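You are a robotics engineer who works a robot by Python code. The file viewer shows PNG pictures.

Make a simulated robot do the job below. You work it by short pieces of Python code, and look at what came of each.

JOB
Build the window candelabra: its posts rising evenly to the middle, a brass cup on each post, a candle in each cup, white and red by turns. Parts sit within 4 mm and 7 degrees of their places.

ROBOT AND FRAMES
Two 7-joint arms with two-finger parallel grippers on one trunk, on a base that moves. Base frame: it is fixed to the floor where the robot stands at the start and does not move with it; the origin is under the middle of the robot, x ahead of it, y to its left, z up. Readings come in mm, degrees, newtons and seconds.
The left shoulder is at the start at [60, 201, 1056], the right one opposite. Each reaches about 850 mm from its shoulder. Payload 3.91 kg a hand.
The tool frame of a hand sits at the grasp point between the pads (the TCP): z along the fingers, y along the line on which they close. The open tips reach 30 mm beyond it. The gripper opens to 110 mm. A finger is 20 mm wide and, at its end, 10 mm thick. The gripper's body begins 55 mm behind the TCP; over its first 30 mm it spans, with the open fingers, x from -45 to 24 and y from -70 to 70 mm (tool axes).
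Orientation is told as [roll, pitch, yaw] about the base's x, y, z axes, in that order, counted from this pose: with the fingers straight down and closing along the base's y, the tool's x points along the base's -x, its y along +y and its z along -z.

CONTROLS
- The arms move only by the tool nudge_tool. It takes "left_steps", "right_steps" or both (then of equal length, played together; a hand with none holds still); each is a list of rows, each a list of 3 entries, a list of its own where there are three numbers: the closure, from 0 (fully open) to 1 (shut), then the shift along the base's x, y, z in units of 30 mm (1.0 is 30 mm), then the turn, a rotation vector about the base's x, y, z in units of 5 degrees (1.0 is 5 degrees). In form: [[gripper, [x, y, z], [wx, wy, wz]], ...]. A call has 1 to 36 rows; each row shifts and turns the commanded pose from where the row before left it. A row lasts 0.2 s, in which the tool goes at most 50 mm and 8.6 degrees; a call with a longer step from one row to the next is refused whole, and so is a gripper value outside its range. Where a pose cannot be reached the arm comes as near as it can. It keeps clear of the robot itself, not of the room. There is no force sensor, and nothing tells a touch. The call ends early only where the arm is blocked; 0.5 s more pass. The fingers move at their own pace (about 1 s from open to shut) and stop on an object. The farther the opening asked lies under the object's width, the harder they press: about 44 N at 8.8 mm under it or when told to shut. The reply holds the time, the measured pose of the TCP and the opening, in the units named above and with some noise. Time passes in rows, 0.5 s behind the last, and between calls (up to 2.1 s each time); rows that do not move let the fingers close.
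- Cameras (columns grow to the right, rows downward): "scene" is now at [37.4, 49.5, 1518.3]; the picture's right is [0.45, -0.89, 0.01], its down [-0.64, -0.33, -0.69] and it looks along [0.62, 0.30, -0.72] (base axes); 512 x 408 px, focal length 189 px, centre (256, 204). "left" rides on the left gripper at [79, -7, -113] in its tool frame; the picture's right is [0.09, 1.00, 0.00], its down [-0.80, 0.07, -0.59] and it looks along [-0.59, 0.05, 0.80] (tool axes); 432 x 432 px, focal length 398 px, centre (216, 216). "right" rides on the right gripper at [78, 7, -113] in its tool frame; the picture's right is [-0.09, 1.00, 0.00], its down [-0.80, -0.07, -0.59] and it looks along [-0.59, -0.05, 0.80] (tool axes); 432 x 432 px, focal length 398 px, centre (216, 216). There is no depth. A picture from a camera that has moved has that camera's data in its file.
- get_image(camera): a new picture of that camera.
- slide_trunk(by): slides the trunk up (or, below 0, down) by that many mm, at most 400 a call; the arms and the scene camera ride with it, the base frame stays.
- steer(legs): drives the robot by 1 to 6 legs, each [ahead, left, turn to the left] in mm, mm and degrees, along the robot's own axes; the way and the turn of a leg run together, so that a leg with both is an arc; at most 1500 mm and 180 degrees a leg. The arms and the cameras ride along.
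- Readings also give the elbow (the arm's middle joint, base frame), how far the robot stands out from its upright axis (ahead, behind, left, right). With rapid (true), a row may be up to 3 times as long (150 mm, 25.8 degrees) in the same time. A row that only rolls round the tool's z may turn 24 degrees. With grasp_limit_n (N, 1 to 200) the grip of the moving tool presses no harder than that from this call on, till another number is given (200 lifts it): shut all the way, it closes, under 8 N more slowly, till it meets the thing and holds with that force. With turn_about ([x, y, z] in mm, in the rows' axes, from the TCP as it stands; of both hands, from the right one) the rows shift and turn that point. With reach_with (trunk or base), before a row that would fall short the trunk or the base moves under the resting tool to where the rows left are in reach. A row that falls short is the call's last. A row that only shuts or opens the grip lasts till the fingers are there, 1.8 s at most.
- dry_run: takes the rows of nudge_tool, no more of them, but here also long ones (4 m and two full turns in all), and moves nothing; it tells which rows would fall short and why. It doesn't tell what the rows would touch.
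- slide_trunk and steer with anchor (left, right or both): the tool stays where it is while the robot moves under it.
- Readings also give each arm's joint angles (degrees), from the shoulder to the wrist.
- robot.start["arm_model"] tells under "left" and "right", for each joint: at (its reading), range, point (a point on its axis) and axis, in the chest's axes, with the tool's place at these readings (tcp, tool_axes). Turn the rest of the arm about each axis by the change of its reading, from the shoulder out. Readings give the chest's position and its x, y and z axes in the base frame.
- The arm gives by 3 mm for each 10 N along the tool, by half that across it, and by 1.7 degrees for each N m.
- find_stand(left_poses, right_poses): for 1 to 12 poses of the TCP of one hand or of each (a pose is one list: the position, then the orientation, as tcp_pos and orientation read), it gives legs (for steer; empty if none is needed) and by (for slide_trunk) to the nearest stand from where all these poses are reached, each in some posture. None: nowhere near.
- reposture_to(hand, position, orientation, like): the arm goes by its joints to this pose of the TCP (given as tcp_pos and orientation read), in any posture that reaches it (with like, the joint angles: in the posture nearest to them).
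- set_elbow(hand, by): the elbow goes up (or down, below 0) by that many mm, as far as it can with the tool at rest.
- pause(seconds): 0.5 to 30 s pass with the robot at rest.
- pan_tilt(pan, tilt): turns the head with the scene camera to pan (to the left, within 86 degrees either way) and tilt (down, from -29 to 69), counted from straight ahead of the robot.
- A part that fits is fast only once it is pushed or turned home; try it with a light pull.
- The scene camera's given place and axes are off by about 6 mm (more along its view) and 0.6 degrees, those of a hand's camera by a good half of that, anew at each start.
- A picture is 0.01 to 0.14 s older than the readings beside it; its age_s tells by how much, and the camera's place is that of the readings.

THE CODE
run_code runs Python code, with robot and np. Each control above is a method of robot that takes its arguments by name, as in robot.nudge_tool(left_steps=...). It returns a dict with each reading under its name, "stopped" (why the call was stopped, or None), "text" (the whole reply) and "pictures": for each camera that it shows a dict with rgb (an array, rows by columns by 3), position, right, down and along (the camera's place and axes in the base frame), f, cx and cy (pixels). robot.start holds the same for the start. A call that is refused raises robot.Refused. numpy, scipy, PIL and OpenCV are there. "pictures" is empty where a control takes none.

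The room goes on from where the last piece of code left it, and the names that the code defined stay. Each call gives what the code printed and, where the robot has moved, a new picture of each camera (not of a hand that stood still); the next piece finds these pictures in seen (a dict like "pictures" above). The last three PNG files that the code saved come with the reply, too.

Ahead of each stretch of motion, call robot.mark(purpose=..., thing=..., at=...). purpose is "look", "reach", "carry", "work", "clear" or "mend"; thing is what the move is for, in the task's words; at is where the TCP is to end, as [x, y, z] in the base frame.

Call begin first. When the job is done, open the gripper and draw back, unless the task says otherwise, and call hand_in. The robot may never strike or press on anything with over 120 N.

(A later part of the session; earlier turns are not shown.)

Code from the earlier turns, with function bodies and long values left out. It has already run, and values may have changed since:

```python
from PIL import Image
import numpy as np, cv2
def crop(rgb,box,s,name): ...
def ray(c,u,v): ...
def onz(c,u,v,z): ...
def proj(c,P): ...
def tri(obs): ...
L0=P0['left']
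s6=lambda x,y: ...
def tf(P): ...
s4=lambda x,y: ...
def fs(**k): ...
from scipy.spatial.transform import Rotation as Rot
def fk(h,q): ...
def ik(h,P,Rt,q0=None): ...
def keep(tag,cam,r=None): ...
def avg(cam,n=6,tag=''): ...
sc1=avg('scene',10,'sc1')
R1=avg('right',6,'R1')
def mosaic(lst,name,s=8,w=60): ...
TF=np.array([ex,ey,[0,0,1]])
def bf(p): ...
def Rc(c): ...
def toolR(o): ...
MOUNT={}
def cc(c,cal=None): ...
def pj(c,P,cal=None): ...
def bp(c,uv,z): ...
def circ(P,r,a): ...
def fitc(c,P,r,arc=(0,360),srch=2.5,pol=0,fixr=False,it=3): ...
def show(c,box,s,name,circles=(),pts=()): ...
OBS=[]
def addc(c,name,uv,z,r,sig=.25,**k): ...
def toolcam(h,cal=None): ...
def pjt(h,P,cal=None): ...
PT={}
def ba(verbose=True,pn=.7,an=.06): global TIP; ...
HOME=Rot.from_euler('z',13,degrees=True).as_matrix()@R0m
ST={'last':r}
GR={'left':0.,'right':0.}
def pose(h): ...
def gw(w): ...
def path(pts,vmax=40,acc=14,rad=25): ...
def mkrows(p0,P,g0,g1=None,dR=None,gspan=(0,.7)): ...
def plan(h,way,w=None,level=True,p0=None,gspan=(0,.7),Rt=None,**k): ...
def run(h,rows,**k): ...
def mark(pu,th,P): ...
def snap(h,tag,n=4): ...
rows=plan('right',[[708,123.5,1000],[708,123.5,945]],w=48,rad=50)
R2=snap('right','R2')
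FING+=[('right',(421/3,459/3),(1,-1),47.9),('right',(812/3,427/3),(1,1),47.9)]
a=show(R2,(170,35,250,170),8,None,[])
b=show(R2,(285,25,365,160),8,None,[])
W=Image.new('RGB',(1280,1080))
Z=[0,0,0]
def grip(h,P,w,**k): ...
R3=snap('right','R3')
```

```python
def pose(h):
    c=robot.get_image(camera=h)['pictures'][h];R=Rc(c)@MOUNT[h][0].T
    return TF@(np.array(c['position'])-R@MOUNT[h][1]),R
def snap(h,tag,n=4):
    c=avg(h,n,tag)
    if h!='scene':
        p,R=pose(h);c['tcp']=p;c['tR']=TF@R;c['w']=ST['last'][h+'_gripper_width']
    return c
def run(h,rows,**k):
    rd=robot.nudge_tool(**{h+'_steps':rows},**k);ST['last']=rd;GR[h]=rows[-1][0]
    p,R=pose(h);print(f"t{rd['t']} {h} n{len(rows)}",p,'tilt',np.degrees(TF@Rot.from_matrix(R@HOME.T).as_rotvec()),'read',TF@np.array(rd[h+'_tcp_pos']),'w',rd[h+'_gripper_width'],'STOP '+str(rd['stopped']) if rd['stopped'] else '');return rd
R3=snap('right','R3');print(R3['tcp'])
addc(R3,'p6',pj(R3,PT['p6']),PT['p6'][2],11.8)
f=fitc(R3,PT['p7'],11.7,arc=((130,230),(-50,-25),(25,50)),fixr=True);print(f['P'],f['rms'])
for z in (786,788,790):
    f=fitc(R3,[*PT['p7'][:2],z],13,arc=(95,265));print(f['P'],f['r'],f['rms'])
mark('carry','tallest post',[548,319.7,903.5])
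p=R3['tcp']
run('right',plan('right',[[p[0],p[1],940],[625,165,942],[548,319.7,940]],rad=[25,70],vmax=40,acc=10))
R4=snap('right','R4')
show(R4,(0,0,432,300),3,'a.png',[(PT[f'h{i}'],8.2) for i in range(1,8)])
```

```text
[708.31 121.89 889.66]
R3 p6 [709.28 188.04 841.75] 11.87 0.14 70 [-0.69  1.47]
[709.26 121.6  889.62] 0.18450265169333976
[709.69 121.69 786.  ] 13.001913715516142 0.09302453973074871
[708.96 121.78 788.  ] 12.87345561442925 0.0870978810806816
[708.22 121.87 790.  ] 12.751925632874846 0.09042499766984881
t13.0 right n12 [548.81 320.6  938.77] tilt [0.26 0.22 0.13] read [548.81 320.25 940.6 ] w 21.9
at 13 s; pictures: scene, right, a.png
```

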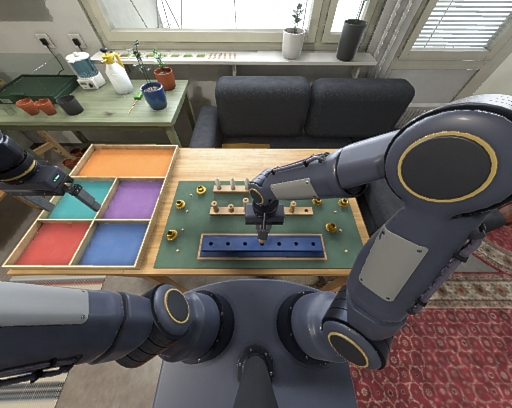

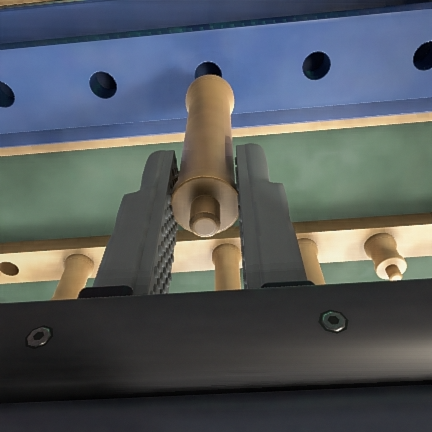

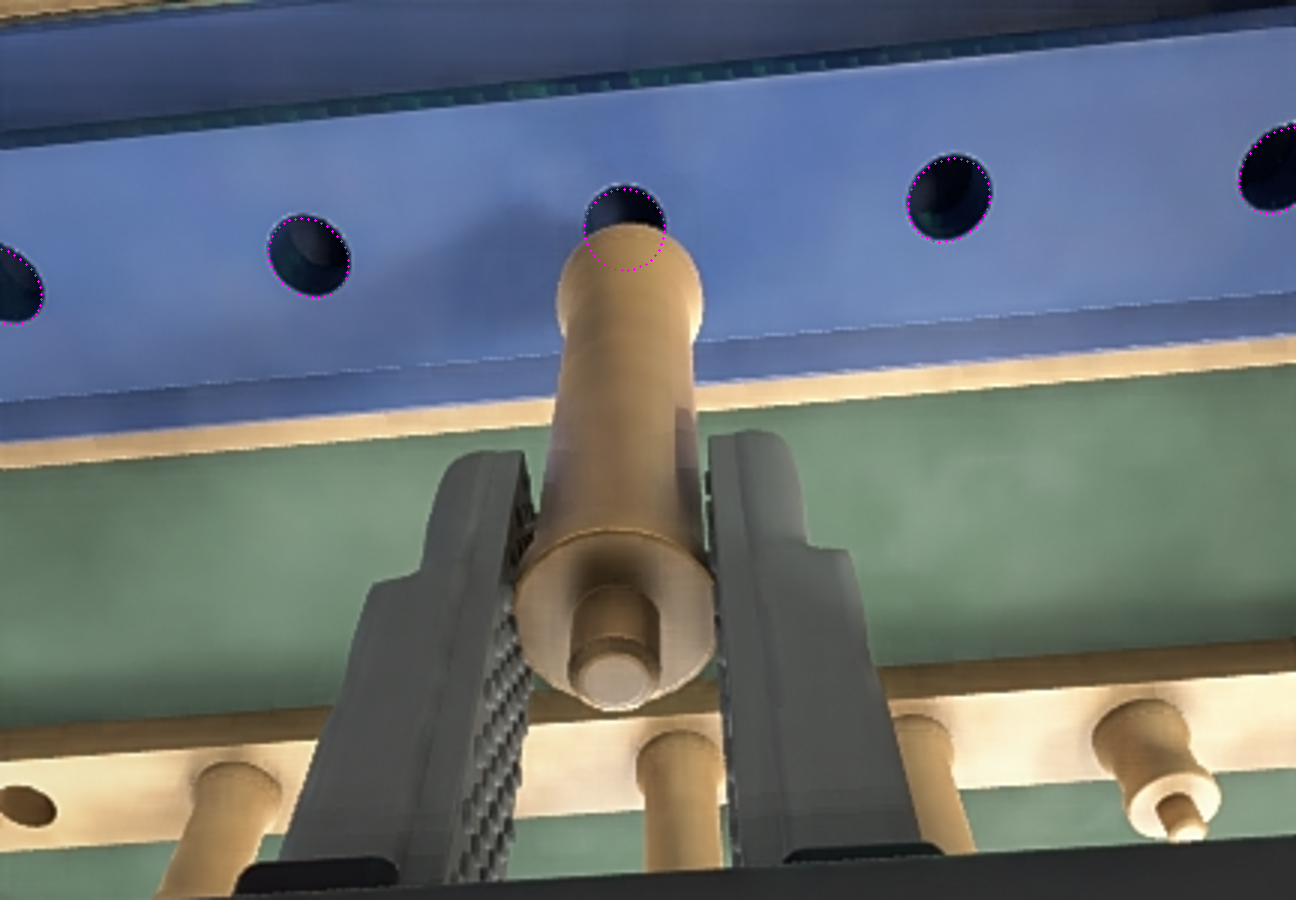

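```python
for i,arc in [(3,(0,360)),(5,(0,360)),(4,(100,260))]:
    addc(R4,f'h{i}',pj(R4,PT[f'h{i}']),PT['h4'][2],8.25,pol=-1,arc=arc,fixr=(i==4),sig=.15 if i!=4 else .25)
addc(R4,'h2',pj(R4,PT['h2']),PT['h4'][2],8.25,pol=-1,arc=(180,360),fixr=True,sig=.3)
addc(R4,'h6',pj(R4,PT['h6']),PT['h4'][2],8.25,pol=-1,arc=(10,170),fixr=True,sig=.3)
addc(R4,'p2',pj(R4,PT['p2']),PT['p2'][2],11.8,arc=(40,320))
ba(False)
for n in ['h1','h2','h3','h4','h5','h6','h7','p1','p2','p6','p7']:print(n,PT[n])
for c in (R3,R4):
    t=c['tcp'];
    f=fitc(c,[t[0]+.8,t[1],t[2]-102],12.9,arc=(95,265),fixr=True);g=fitc(c,[t[0]+.8,t[1],t[2]],11.7,arc=((130,230),(-50,-25),(25,50)),fixr=True)
    print(c['tag'],t,'foot',f['P']-t,f['uv'],f['rms'],'top',g['P']-t,g['uv'],g['rms'],c.get('dc'))
show(R4,(160,40,260,130),10,'a.png',[(PT['h4'],8.25),(f['P'],12.9)])
crop(snap('scene','sc4',10)['rgb'],(230,200,300,270),12,'b.png')
```

```text
R4 h3 [547.17 385.71 801.44] 8.37 0.09 72 [ 0.16 -1.02]
R4 h5 [547.67 254.02 801.44] 8.34 0.09 72 [ 0.24 -0.9 ]
R4 h4 [547.35 319.75 801.44] 8.25 0.09 32 [-0.   -1.05]
R4 h2 [546.95 451.54 801.44] 8.25 0.08 36 [ 0.11 -1.02]
R4 h6 [547.86 188.39 801.44] 8.25 0.09 32 [ 0.6  -0.97]
R4 p2 [707.18 452.55 817.81] 11.94 0.09 54 [ 0.62 -0.51]
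cost 29.1 dof 160 tip [24.03  9.44]
scene [-1.3   0.98  8.13 -0.26  0.22 -0.11] [2.84 3.26 2.49 0.24 0.19 0.13]
left [ 2.03  2.98 -0.17  0.06  0.01 -0.39] [0.49 1.23 1.64 0.14 0.14 0.1 ]
right [ 3.77 -0.59  2.95 -0.2  -0.07 -0.11] [0.37 1.23 1.64 0.16 0.12 0.08]
h1 [547.55 517.64 800.81]
h2 [547.77 451.59 800.81]
h3 [547.99 385.53 800.81]
h4 [548.22 319.48 800.81]
h5 [548.45 253.43 800.81]
h6 [548.68 187.38 800.81]
h7 [548.91 121.33 800.81]
p1 [707.57 518.14 841.78]
p2 [707.76 452.11 817.88]
p6 [708.76 188.04 841.78]
p7 [709.03 121.99 889.59]
R3 [708.31 121.89 889.66] foot [   0.83   -0.21 -102.  ] [210.29  98.71] 0.08479462446153012 top [ 0.98 -0.23  0.  ] [205.59 207.85] 0.2078363097690341 [ 0.06 -0.43 -0.11  0.01  0.   -0.  ]
R4 [548.81 320.6  938.77] foot [   0.12    0.32 -102.  ] [209.99  98.5 ] 0.10080996521175141 top [0.55 0.35 0.  ] [207.16 206.73] 0.22045623006234275 [-0.07  0.47  0.19 -0.01 -0.02  0.  ]
at 13 s; pictures: a.png, b.png
```

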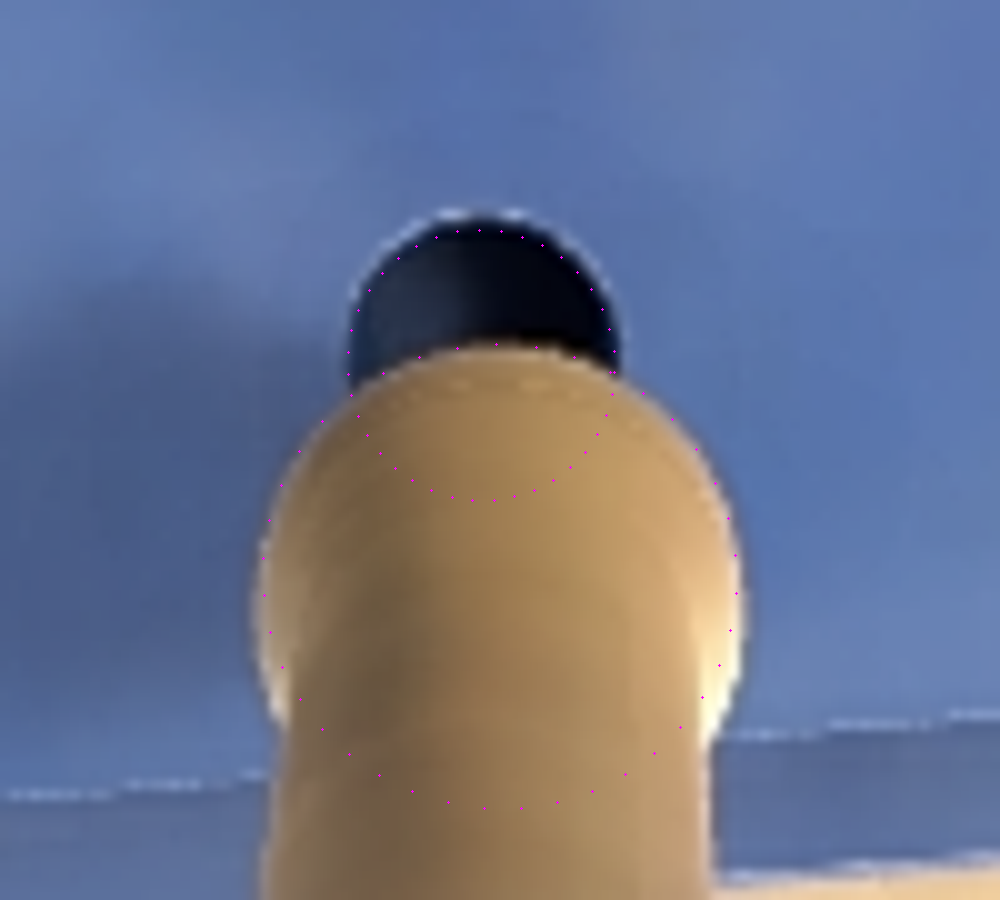

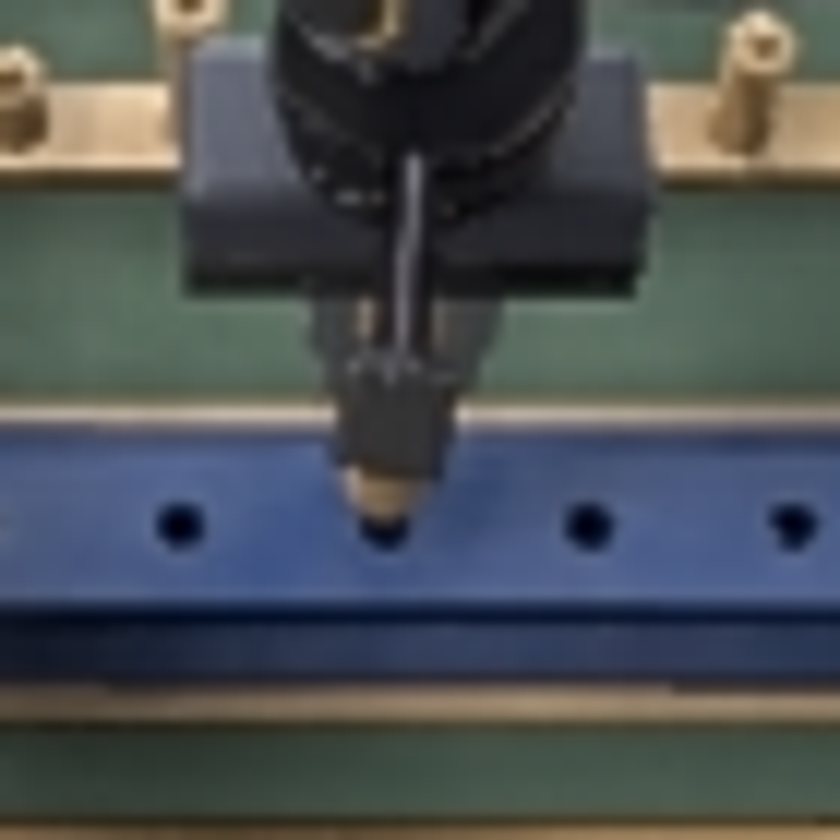

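```python
hf=fitc(R4,PT['h4'],8.3,pol=-1,arc=(100,260),fixr=True)['P'];h3=fitc(R4,PT['h3'],8.3,pol=-1)['P'];h5=fitc(R4,PT['h5'],8.3,pol=-1)['P']
hole=(hf+h3+h5)/3;d=hole[:2]-f['P'][:2];print(hole,d)
t=R4['tcp'];xy=t[:2]+d
run('right',plan('right',[[*xy,927],[*xy,907]],level=False,vmax=9,acc=8,rad=3))
R5=snap('right','R5')
def footchk(c,L,r=12.9):
    t=c['tcp'];f=fitc(c,[t[0]+.5,t[1],t[2]-L],r,arc=(95,265),fixr=True);print('foot',f['P'],f['uv'],round(f['rms'],2));return f
f5=footchk(R5,102)
print([fitc(R5,PT[n],8.3,pol=-1)['P'] for n in ('h3','h5')])
show(R5,(60,30,380,270),4,'a.png',[(PT[f'h{i}'],8.3) for i in range(3,6)])
```

```text
[547.66 319.64 800.81] [-1.27 -1.28]
t14.4 right n5 [547.94 318.92 907.3 ] tilt [ 0.24  0.27 -0.45] read [547.06 318.91 905.5 ] w 21.9 
foot [548.6  319.21 805.3 ] [210.11  99.64] 0.08
[array([549.05, 386.06, 800.81]), array([549.44, 253.47, 800.81])]
at 14 s; pictures: scene, right, a.png
```

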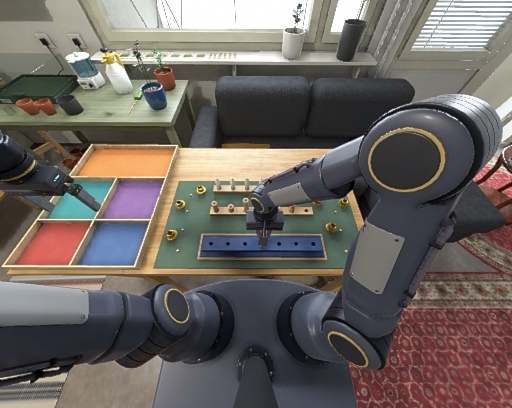

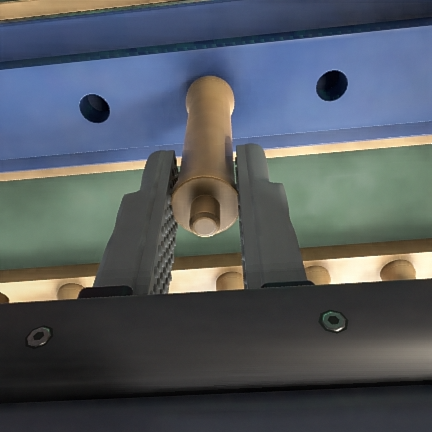

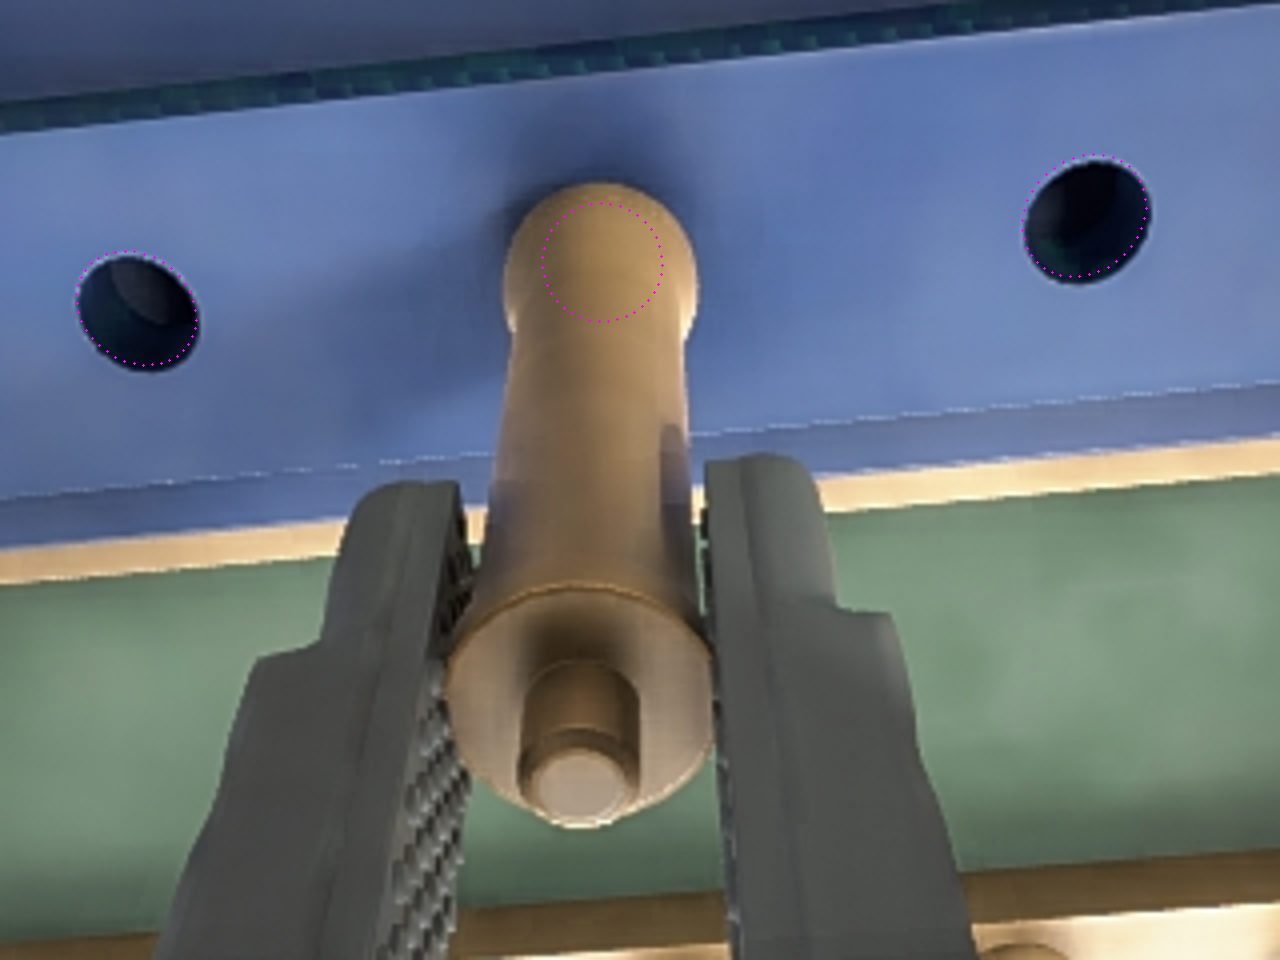

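```python
def dz(h,steps,g=None,**k):
    return run(h,[[GR[h] if g is None else g,[0,0,s/30],Z] for s in steps],**k)
def basez(c,a,b,n=2):
    "camera height error from the spacing of two holes"
    A=fitc(c,PT[a],8.3,pol=-1)['P'];B=fitc(c,PT[b],8.3,pol=-1)['P'];H=cc(c)[0][2]-PT[a][2]
    Ht=H*np.linalg.norm(PT[a]-PT[b])/np.linalg.norm(A-B);return Ht
print('cam over base',basez(R4,'h3','h5'),basez(R5,'h3','h5'))
mark('work','tallest post: press home',[548,319.5,902])
dz('right',[-4,-3,-2])
R6=snap('right','R6');f6=footchk(R6,102);print('cam over base',basez(R6,'h3','h5'))
def top(c,z=0):
    t=c['tcp'];g=fitc(c,[t[0]+.8,t[1],t[2]+z],11.7,arc=((130,230),(-50,-25),(25,50)),fixr=True);print('top',g['P'],g['uv']);return g
top(R5);top(R6)
show(R6,(60,30,380,270),4,'a.png',[(PT[f'h{i}'],8.3) for i in range(3,6)])
```

```text
cam over base 248.62248326610526 216.37716079439343
t15.1 right n3 [546.91 319.51 903.06] tilt [ 0.03  0.18 -0.45] read [546.63 318.81 901.  ] w 21.9 
foot [547.73 319.4  801.06] [210.05  99.61] 0.09
cam over base 211.92875536560675
top [548.47 319.18 907.3 ] [206.92 206.71]
top [547.45 319.77 903.06] [206.93 206.7 ]
at 15 s; pictures: scene, right, a.png
```

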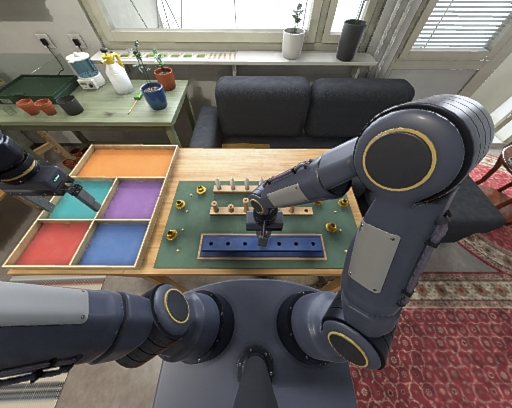

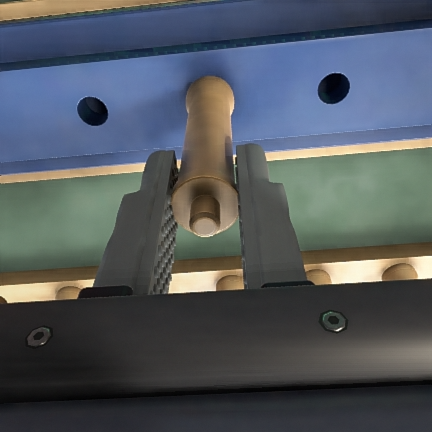

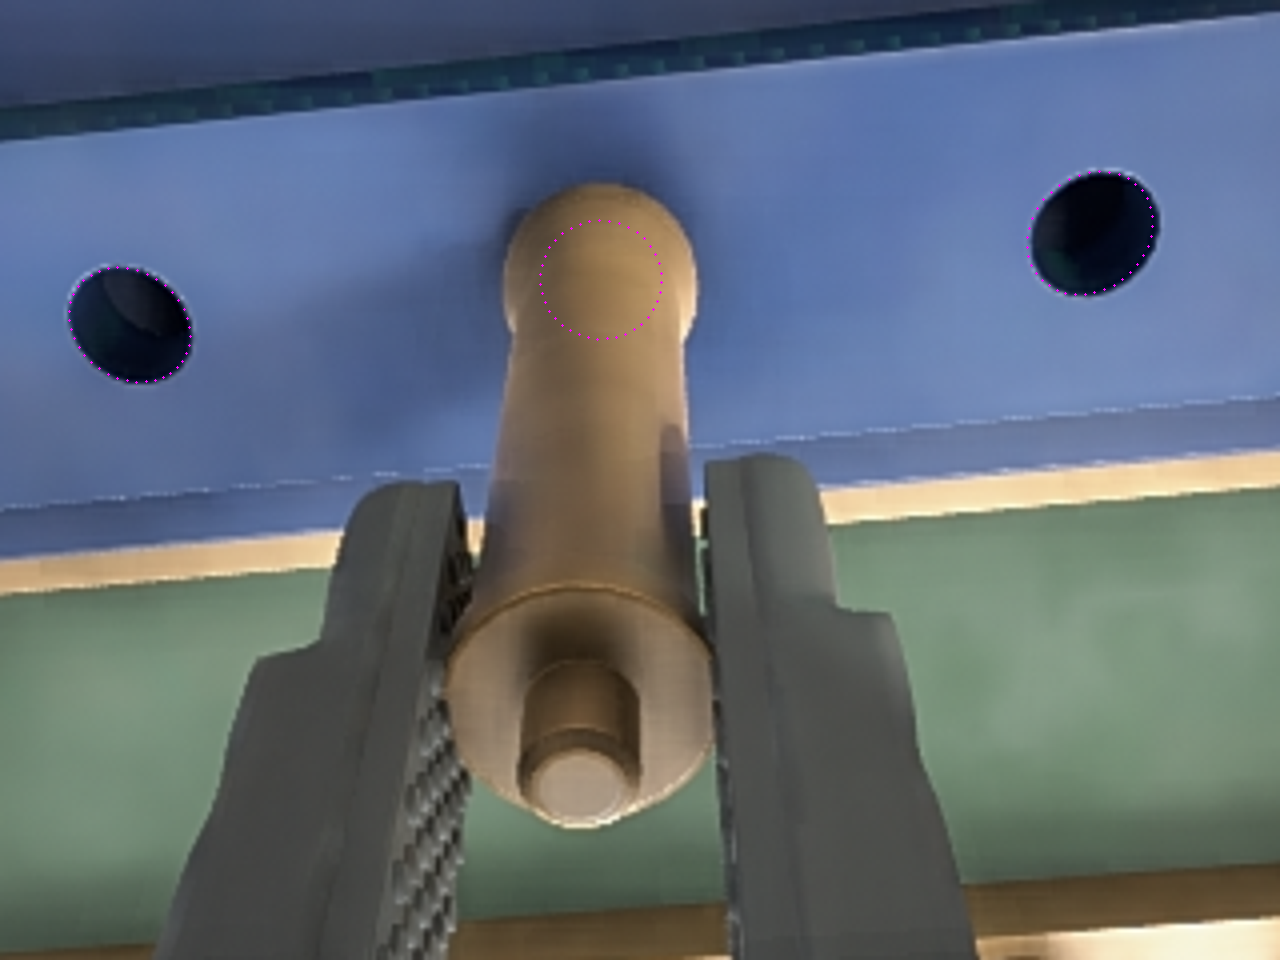

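```python
def trit(obs):
    A=np.zeros((3,3));b=np.zeros(3);RR=[]
    for c,uv in obs:
        p,R=cc(c);d=R@np.array([(uv[0]-c['cx'])/c['f'],(uv[1]-c['cy'])/c['f'],1]);d/=np.linalg.norm(d);M=np.eye(3)-np.outer(d,d);A+=M;b+=M@p;RR.append((M,p))
    X=np.linalg.solve(A,b);return X,[round(float(np.linalg.norm(M@(X-p))),2) for M,p in RR]
print('rack corner R',trit([(R2,(499/3,130/3)),(R3,(384/4+60,157/4+30)),(sc1,(1072/7+160,305/7+170))]))
print('rack corner L',trit([(R1,(942/5+216,72/5+20)),(L0,(695/5+216,783/5+70)),(sc1,(348/7+160,305/7+170))]))
print('rack far corner R',trit([(R2,(523/3,295/3)),(R3,(426/4+60,411/4+30))]))
for z in (784,786,788,790):
    print(z,bp(R2,(499/3,130/3),z),bp(R3,(384/4+60,157/4+30),z),bp(R3,(426/4+60,411/4+30),z),bp(R1,(942/5+216,72/5+20),z),fitc(R4,[709,122,z],8.3,pol=-1,arc=(0,180),fixr=True)['P'])
print(cc(R3)[0],cc(R6)[0])
a=show(R3,(175,60,245,125),10,None);b=show(R6,(175,60,245,125),10,None)
W=Image.new('RGB',(1400,650));W.paste(a,(0,0));W.paste(b,(700,0));W.save('a.png')
```

```text
rack corner R (array([688.94,  96.33, 794.79]), [0.22, 0.21, 0.24])
rack corner L (array([688.27, 543.98, 790.19]), [0.21, 0.28, 0.41])
rack far corner R (array([723.71,  96.04, 795.01]), [0.08, 0.08])
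784 [691.17  94.78 784.  ] [692.13  94.26 784.  ] [728.66  94.01 784.  ] [689.65 546.41 784.  ] [711.35 120.25 784.  ]
786 [690.71  95.06 786.  ] [691.57  94.61 786.  ] [727.76  94.37 786.  ] [689.14 545.58 786.  ] [709.5  121.77 786.  ]
788 [690.26  95.34 788.  ] [691.    94.96 788.  ] [726.85  94.72 788.  ] [688.64 544.75 788.  ] [707.7  123.27 788.  ]
790 [689.81  95.62 790.  ] [690.43  95.32 790.  ] [725.95  95.08 790.  ] [688.13 543.91 790.  ] [705.9  124.78 790.  ]
[630.99 132.36 999.77] [ 470.24  330.39 1013.57]
at 15 s; pictures: a.png
```

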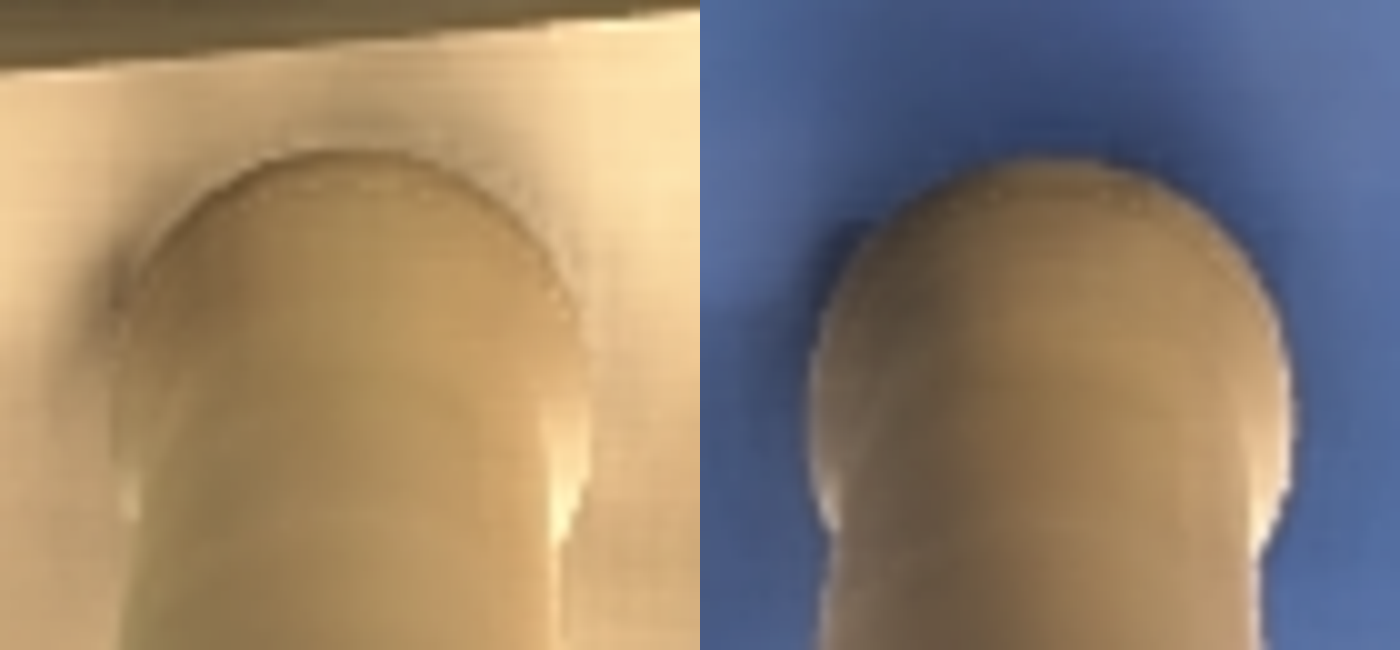

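```python
mark('work','tallest post: light pull',[548,319.5,904])
dz('right',[4,3.2])
R7=snap('right','R7');f7=footchk(R7,102);print('cam over base',basez(R7,'h3','h5'));top(R7)
```

```text
t15.8 right n2 [547.43 318.9  905.27] tilt [ 0.26  0.15 -0.4 ] read [545.86 319.5  903.6 ] w 21.9 
foot [548.76 319.2  803.27] [210.13 100.43] 0.09
cam over base 214.2126494787748
top [547.92 319.26 905.27] [207.19 206.57]
at 16 s; pictures: scene
```

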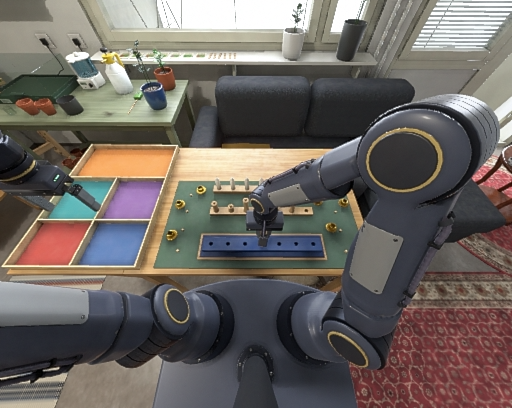

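```python
mark('work','tallest post: press home',[548,319.5,902])
dz('right',[-4,-4,-3,-2.5,0])
R8=snap('right','R8');f8=footchk(R8,102);print('cam over base',basez(R8,'h3','h5'));top(R8)
```

```text
t16.9 right n5 [547.81 318.95 901.13] tilt [ 0.44  0.01 -0.29] read [545.37 319.61 901.7 ] w 22.0 
foot [548.56 318.22 799.13] [207.54  99.21] 0.18
cam over base 210.7326207189897
top [549.04 319.18 901.13] [207.04 208.36]
at 17 s; pictures: scene, right
```

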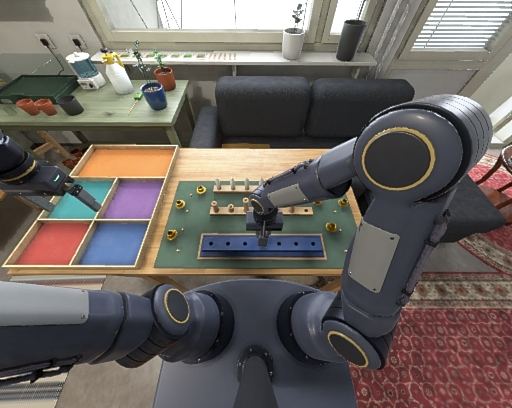

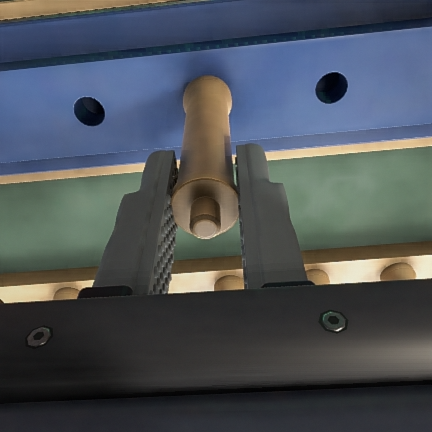

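```python
mark('work','tallest post: light pull',[548,319.5,903])
dz('right',[4,4.5,3.2])
R9=snap('right','R9');f9=footchk(R9,101);print('cam over base',basez(R9,'h3','h5'));top(R9,1)
for c in (R6,R7,R8,R9): print(c['tag'],[fitc(c,PT[n],8.3,pol=-1)['P'] for n in ('h3','h5')])
```

```text
t17.8 right n3 [545.51 318.4  903.12] tilt [ 0.6   0.15 -0.37] read [546.75 318.88 901.9 ] w 21.6 
foot [546.3  318.16 802.12] [207.94 100.36] 0.12
cam over base 212.04730150623664
top [546.04 318.75 904.12] [207.13 208.37]
R6 [array([548.21, 386.18, 800.81]), array([548.56, 253.56, 800.81])]
R7 [array([549.34, 385.97, 800.81]), array([549.66, 253.4 , 800.81])]
R8 [array([548.24, 384.8 , 800.81]), array([548.97, 252.72, 800.81])]
R9 [array([546.76, 385.  , 800.81]), array([547.2 , 252.37, 800.81])]
at 18 s; pictures: scene
```

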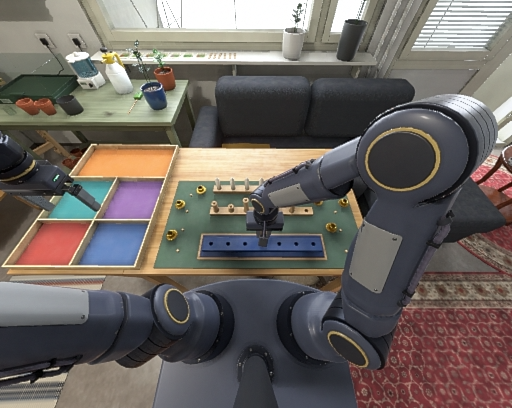

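```python
CMD={'right':np.array([546.9,319.0,902.7]),'left':None}
def meas(h):
    p,R=pose(h);rd=ST['last'];return (p+TF@np.array(rd[h+'_tcp_pos']))/2,Rot.from_matrix([R,toolR(rd[h+'_orientation'])]).mean().as_matrix()
def plan(h,way,w=None,level=.7,p0=None,gspan=(0,.7),Rt=None,g0=None,**k):
    p=CMD[h] if p0 is None else np.array(p0,float)
    P=path([p]+list(way),**k);dR=level*Rot.from_matrix((HOME if Rt is None else Rt)@meas(h)[1].T).as_rotvec() if level else None
    return mkrows(p,P,GR[h] if g0 is None else g0,None if w is None else gw(w),dR,gspan)
def run(h,rows,free=False,**k):
    rd=robot.nudge_tool(**{h+'_steps':rows},**k);ST['last']=rd;GR[h]=rows[-1][0]
    CMD[h]=CMD[h]+TF@(np.sum([x[1] for x in rows],0)*30)
    p,R=meas(h);print(f"t{rd['t']} {h} n{len(rows)} cmd",CMD[h],'err',p-CMD[h],'tilt',np.degrees(TF@Rot.from_matrix(R@HOME.T).as_rotvec()),'w',rd[h+'_gripper_width'],'STOP '+str(rd['stopped']) if rd['stopped'] else '')
    if rd['stopped']: raise RuntimeError(rd['text'])
    if free: CMD[h]=CMD[h]+.5*(p-CMD[h])
    return rd
ZR=787.8;ZB=800.8
LEN={1:54,2:30,3:78,4:78,5:30,6:54,7:102};HELD={}
def release(h,w,pre=()):
    return [[GR[h],[0,0,s/30],Z] for s in pre]+[[gw(w),Z,Z]]
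def fetch_post(i,j,name,up):
    "from the opened hand at the base: grip rack post i, carry over hole j"
    h='right';P=PT[f'p{i}'].copy();off=4 if LEN[i]==30 else -1;P[2]+=off;c=CMD[h].copy()
    zt=max(c[2]+up,P[2]+52)
    mark('reach',name,P)
    run(h,plan(h,[[c[0],c[1],c[2]+up],[c[0]+70,c[1],zt],[P[0],P[1],zt],P],rad=[20,50,22],vmax=42,acc=11)+[[1.0,Z,Z]])
    g=snap(h,f'g{i}');w=ST['last'][h+'_gripper_width']
    assert 19<w<25,w
    HELD.update(L=LEN[i]+off,i=i,j=j,off=off,name=name)
    H=PT[f'h{j}'];zs=ZB+HELD['L'];mark('carry',name,[H[0],H[1],zs]);c=CMD[h].copy()
    run(h,plan(h,[[c[0],c[1],c[2]+50],[660,c[1]+.15*(H[1]-c[1]),c[2]+52],[600,H[1]-.1*(H[1]-c[1]),zs+36],[H[0]-.5,H[1],zs+34]],rad=[20,40,40],vmax=42,acc=9,level=0),free=True)
    return g,snap(h,f'hov{j}')
mark('carry','tallest post',[547,319,901])
run('right',release('right',40,[-2]))
g,c=fetch_post(4,5,'second tallest post',25)
a=show(g,(60,30,380,300),3,None);b=show(c,(0,0,432,270),3,None,[(PT[f'h{i}'],8.3) for i in range(1,8)])
a.save('a.png');b.save('b.png')
```

```text
t18.7 right n2 cmd [546.9 319.  900.7] err [-0.71 -0.89  0.93] tilt [ 0.04  0.22 -0.42] w 39.5 
t22.2 right n11 cmd [708.26 320.02 864.69] err [-0.27  0.08  0.53] tilt [-0.05  0.08  0.12] w 21.8 
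t24.8 right n10 cmd [547.95 253.43 911.8 ] err [-0.95 -0.27  0.6 ] tilt [-0.03  0.09  0.05] w 21.8
at 25 s; pictures: scene, right, a.png, b.png
```

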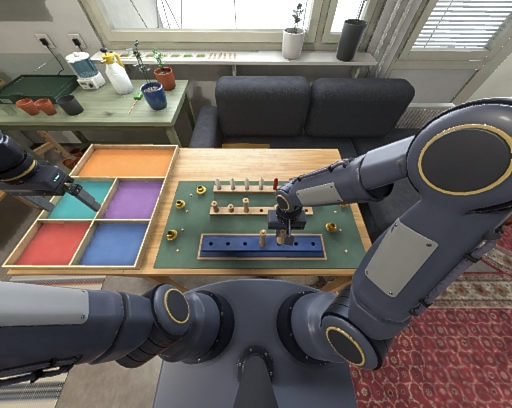

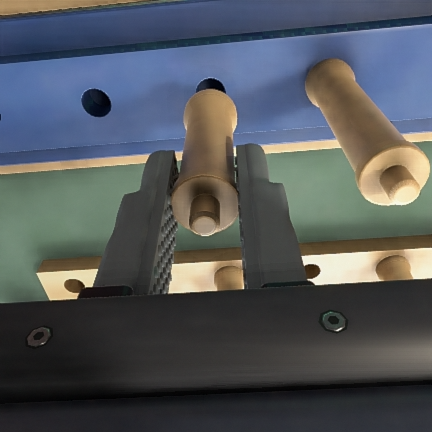

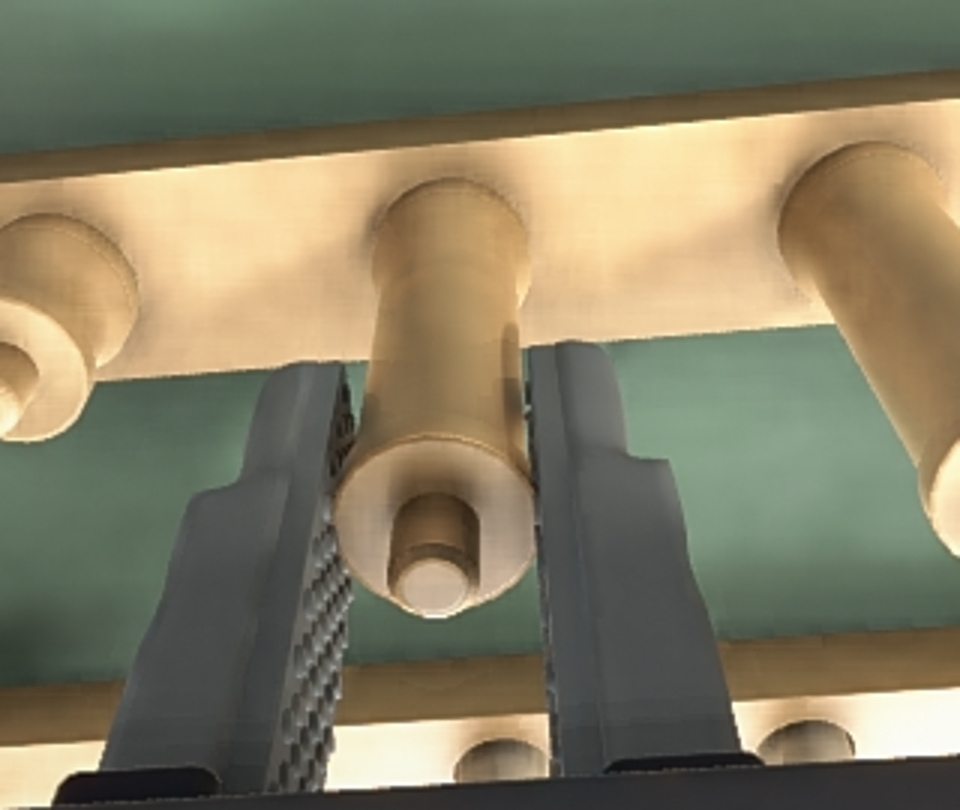

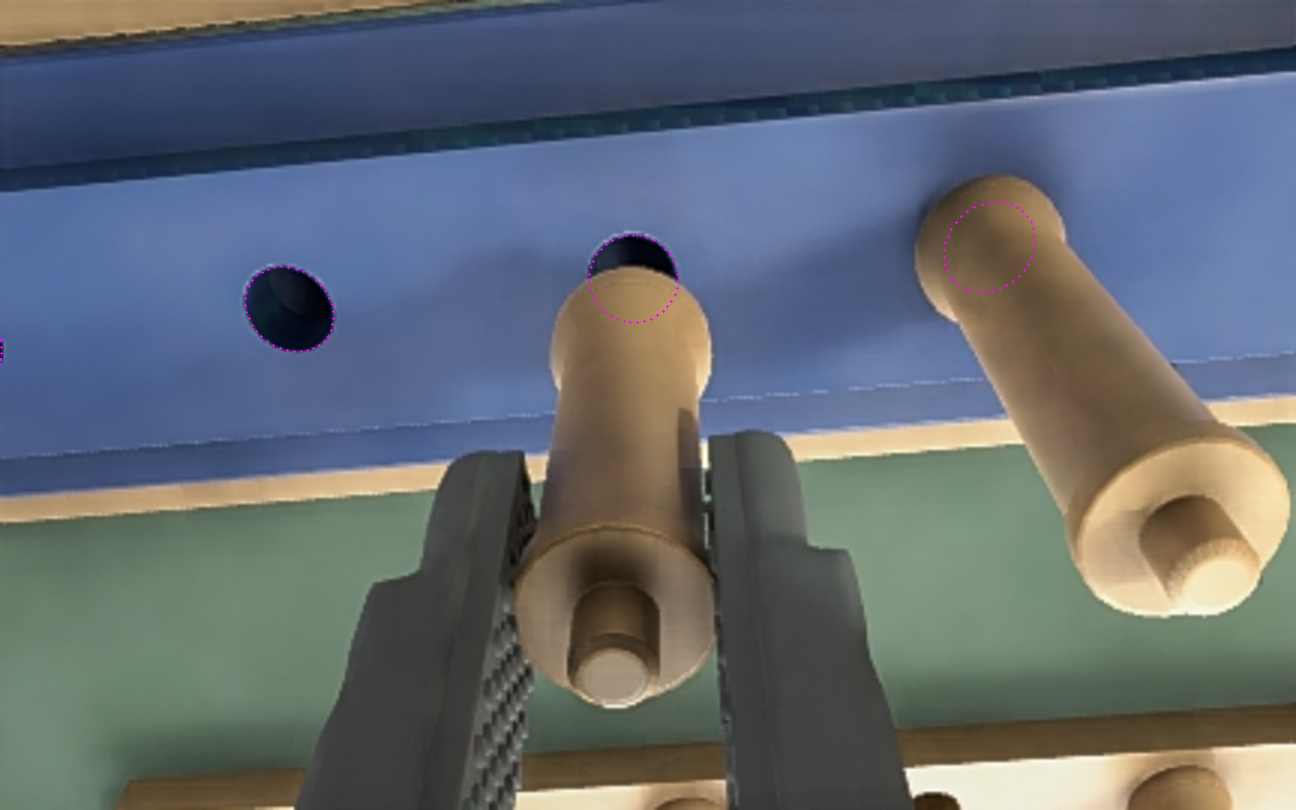

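```python
def align_post(c):
    j=HELD['j'];t=c['tcp'];L=HELD['L']
    hf=fitc(c,PT[f'h{j}'],8.3,pol=-1,arc=(115,245),fixr=True,srch=3.5)
    f=fitc(c,[t[0]+.5,t[1],t[2]-L],12.9,arc=(95,265),fixr=True,srch=3.5)
    g=fitc(c,[t[0]+.5,t[1],t[2]-HELD['off']],11.7,arc=((130,230),(-50,-25),(25,50)),fixr=True,srch=3.5)
    d=hf['P'][:2]-f['P'][:2]
    print('hole-model',hf['P']-PT[f'h{j}'],hf['n'],round(hf['rms'],2),'foot-tcp',f['P']-t,f['n'],round(f['rms'],2),'top-tcp',g['P']-t,'=> d',d)
    show(c,(150,50,270,170),8,'al.png',[(hf['P'],8.3),(f['P'],12.9)])
    return d
def seat_post(d):
    h='right';c=CMD[h].copy();xy=c[:2]+d;zs=ZB+HELD['L']
    assert np.linalg.norm(d)<4
    rows=plan(h,[[*xy,zs+22],[*xy,zs+1]],level=0,vmax=10,acc=9,rad=3)+[[1.0,[0,0,-3.5/30],Z]]
    run(h,rows);e=meas(h)[0][2]-zs;print('over seat',round(e,2));return e
d=align_post(c)
f=fitc(c,[548.2,319.5,902.8],11.8);print('placed top',f['P'],f['r'],fitc(c,[548.2,319.5,800.8],12.9,arc=(95,265),fixr=True)['P'],fitc(c,PT['h6'],8.3,pol=-1)['P'])
e=seat_post(d)
c2=snap('right','seat5')
```

```text
hole-model [-0.05 -0.32  0.  ] 26 0.09 foot-tcp [ -0.46   0.45 -77.  ] 34 0.09 top-tcp [-0.48  0.2   1.  ] => d [ 1.11 -0.44]
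placed top [547.96 318.81 902.8 ] 11.790798320023812 [547.92 318.87 800.8 ] [548.65 187.27 800.81]
t26.3 right n6 cmd [548.58 252.85 875.3 ] err [ 0.03 -0.41  3.56] tilt [-0.24 -0.03  0.05] w 21.8 
over seat 1.06
at 26 s; pictures: scene, right, al.png
```

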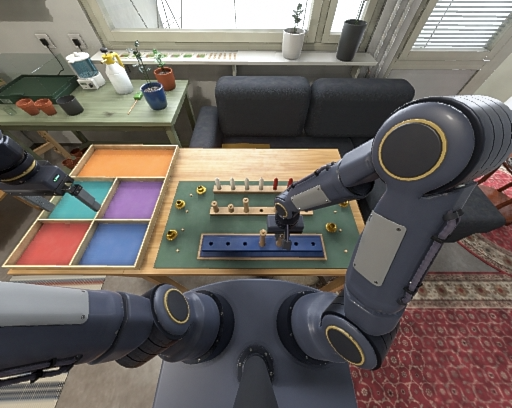

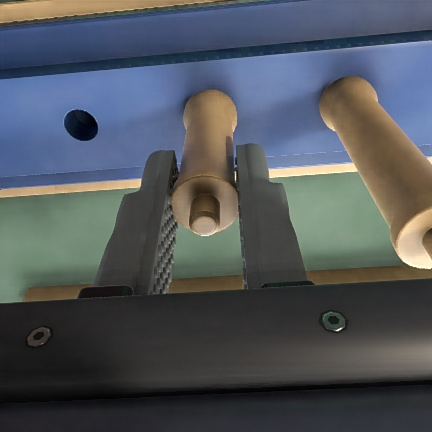

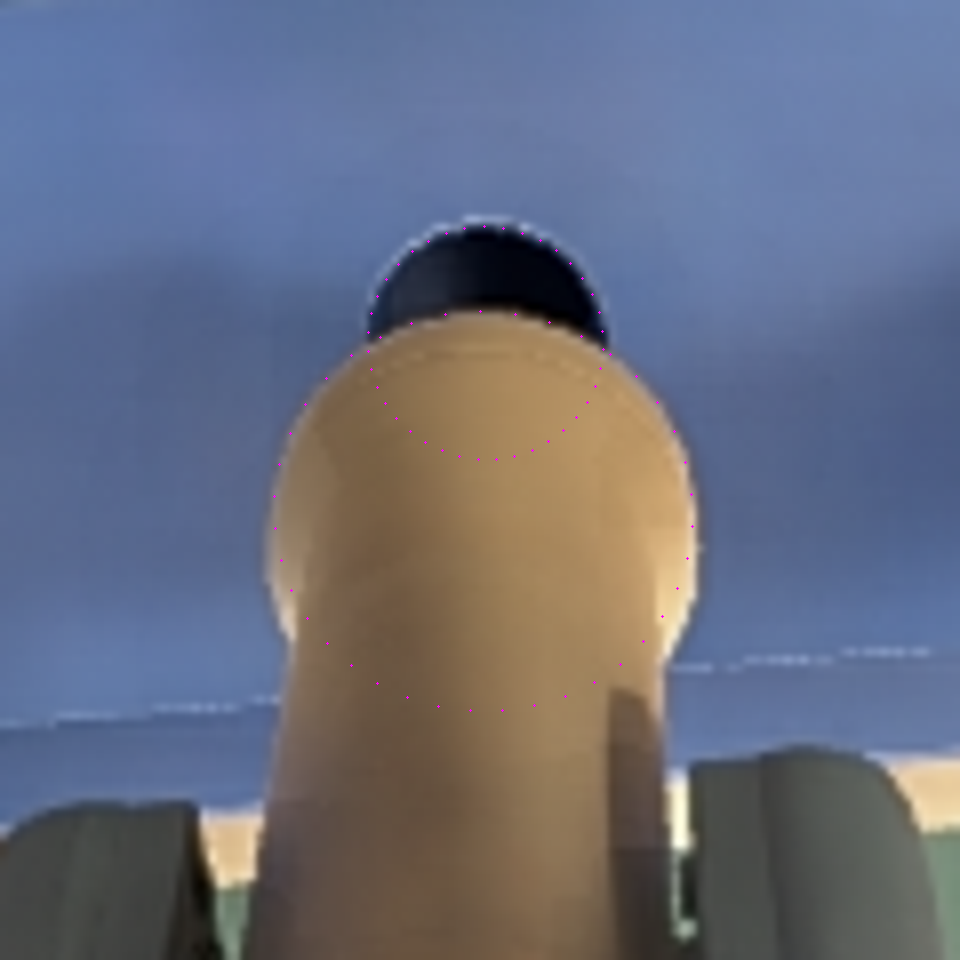

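```python
def letgo(h,name,w,pre=(2.5,)):
    mark('clear',name,CMD[h]+[0,0,25]);run(h,release(h,w,pre))
def post_cycle(i,j,name):
    letgo('right',HELD['name'],40)
    g,c=fetch_post(i,j,name,25)
    d=align_post(c);e=seat_post(d);return c,e
c,e=post_cycle(3,3,'second tallest post')
show(c,(0,0,432,270),3,'b.png')
```

```text
t26.9 right n2 cmd [548.58 252.85 877.8 ] err [-0.02 -0.42 -0.55] tilt [0.24 0.11 0.1 ] w 39.8 
t30.1 right n12 cmd [708.   386.04 864.69] err [ 0.03 -1.36  0.61] tilt [-0.09  0.    0.07] w 21.7 
t32.4 right n10 cmd [547.49 385.53 911.8 ] err [-0.37  0.04 -0.23] tilt [-0.07 -0.06  0.09] w 21.9 
hole-model [-0.62 -0.31  0.  ] 26 0.05 foot-tcp [  0.21   0.87 -77.  ] 34 0.09 top-tcp [0.25 0.28 1.  ] => d [-0.1  -0.65]
t33.8 right n6 cmd [547.21 384.9  875.3 ] err [ 0.96 -0.64  2.91] tilt [-0.19 -0.    0.1 ] w 21.9 
over seat 0.41
at 34 s; pictures: scene, right, al.png, b.png
```

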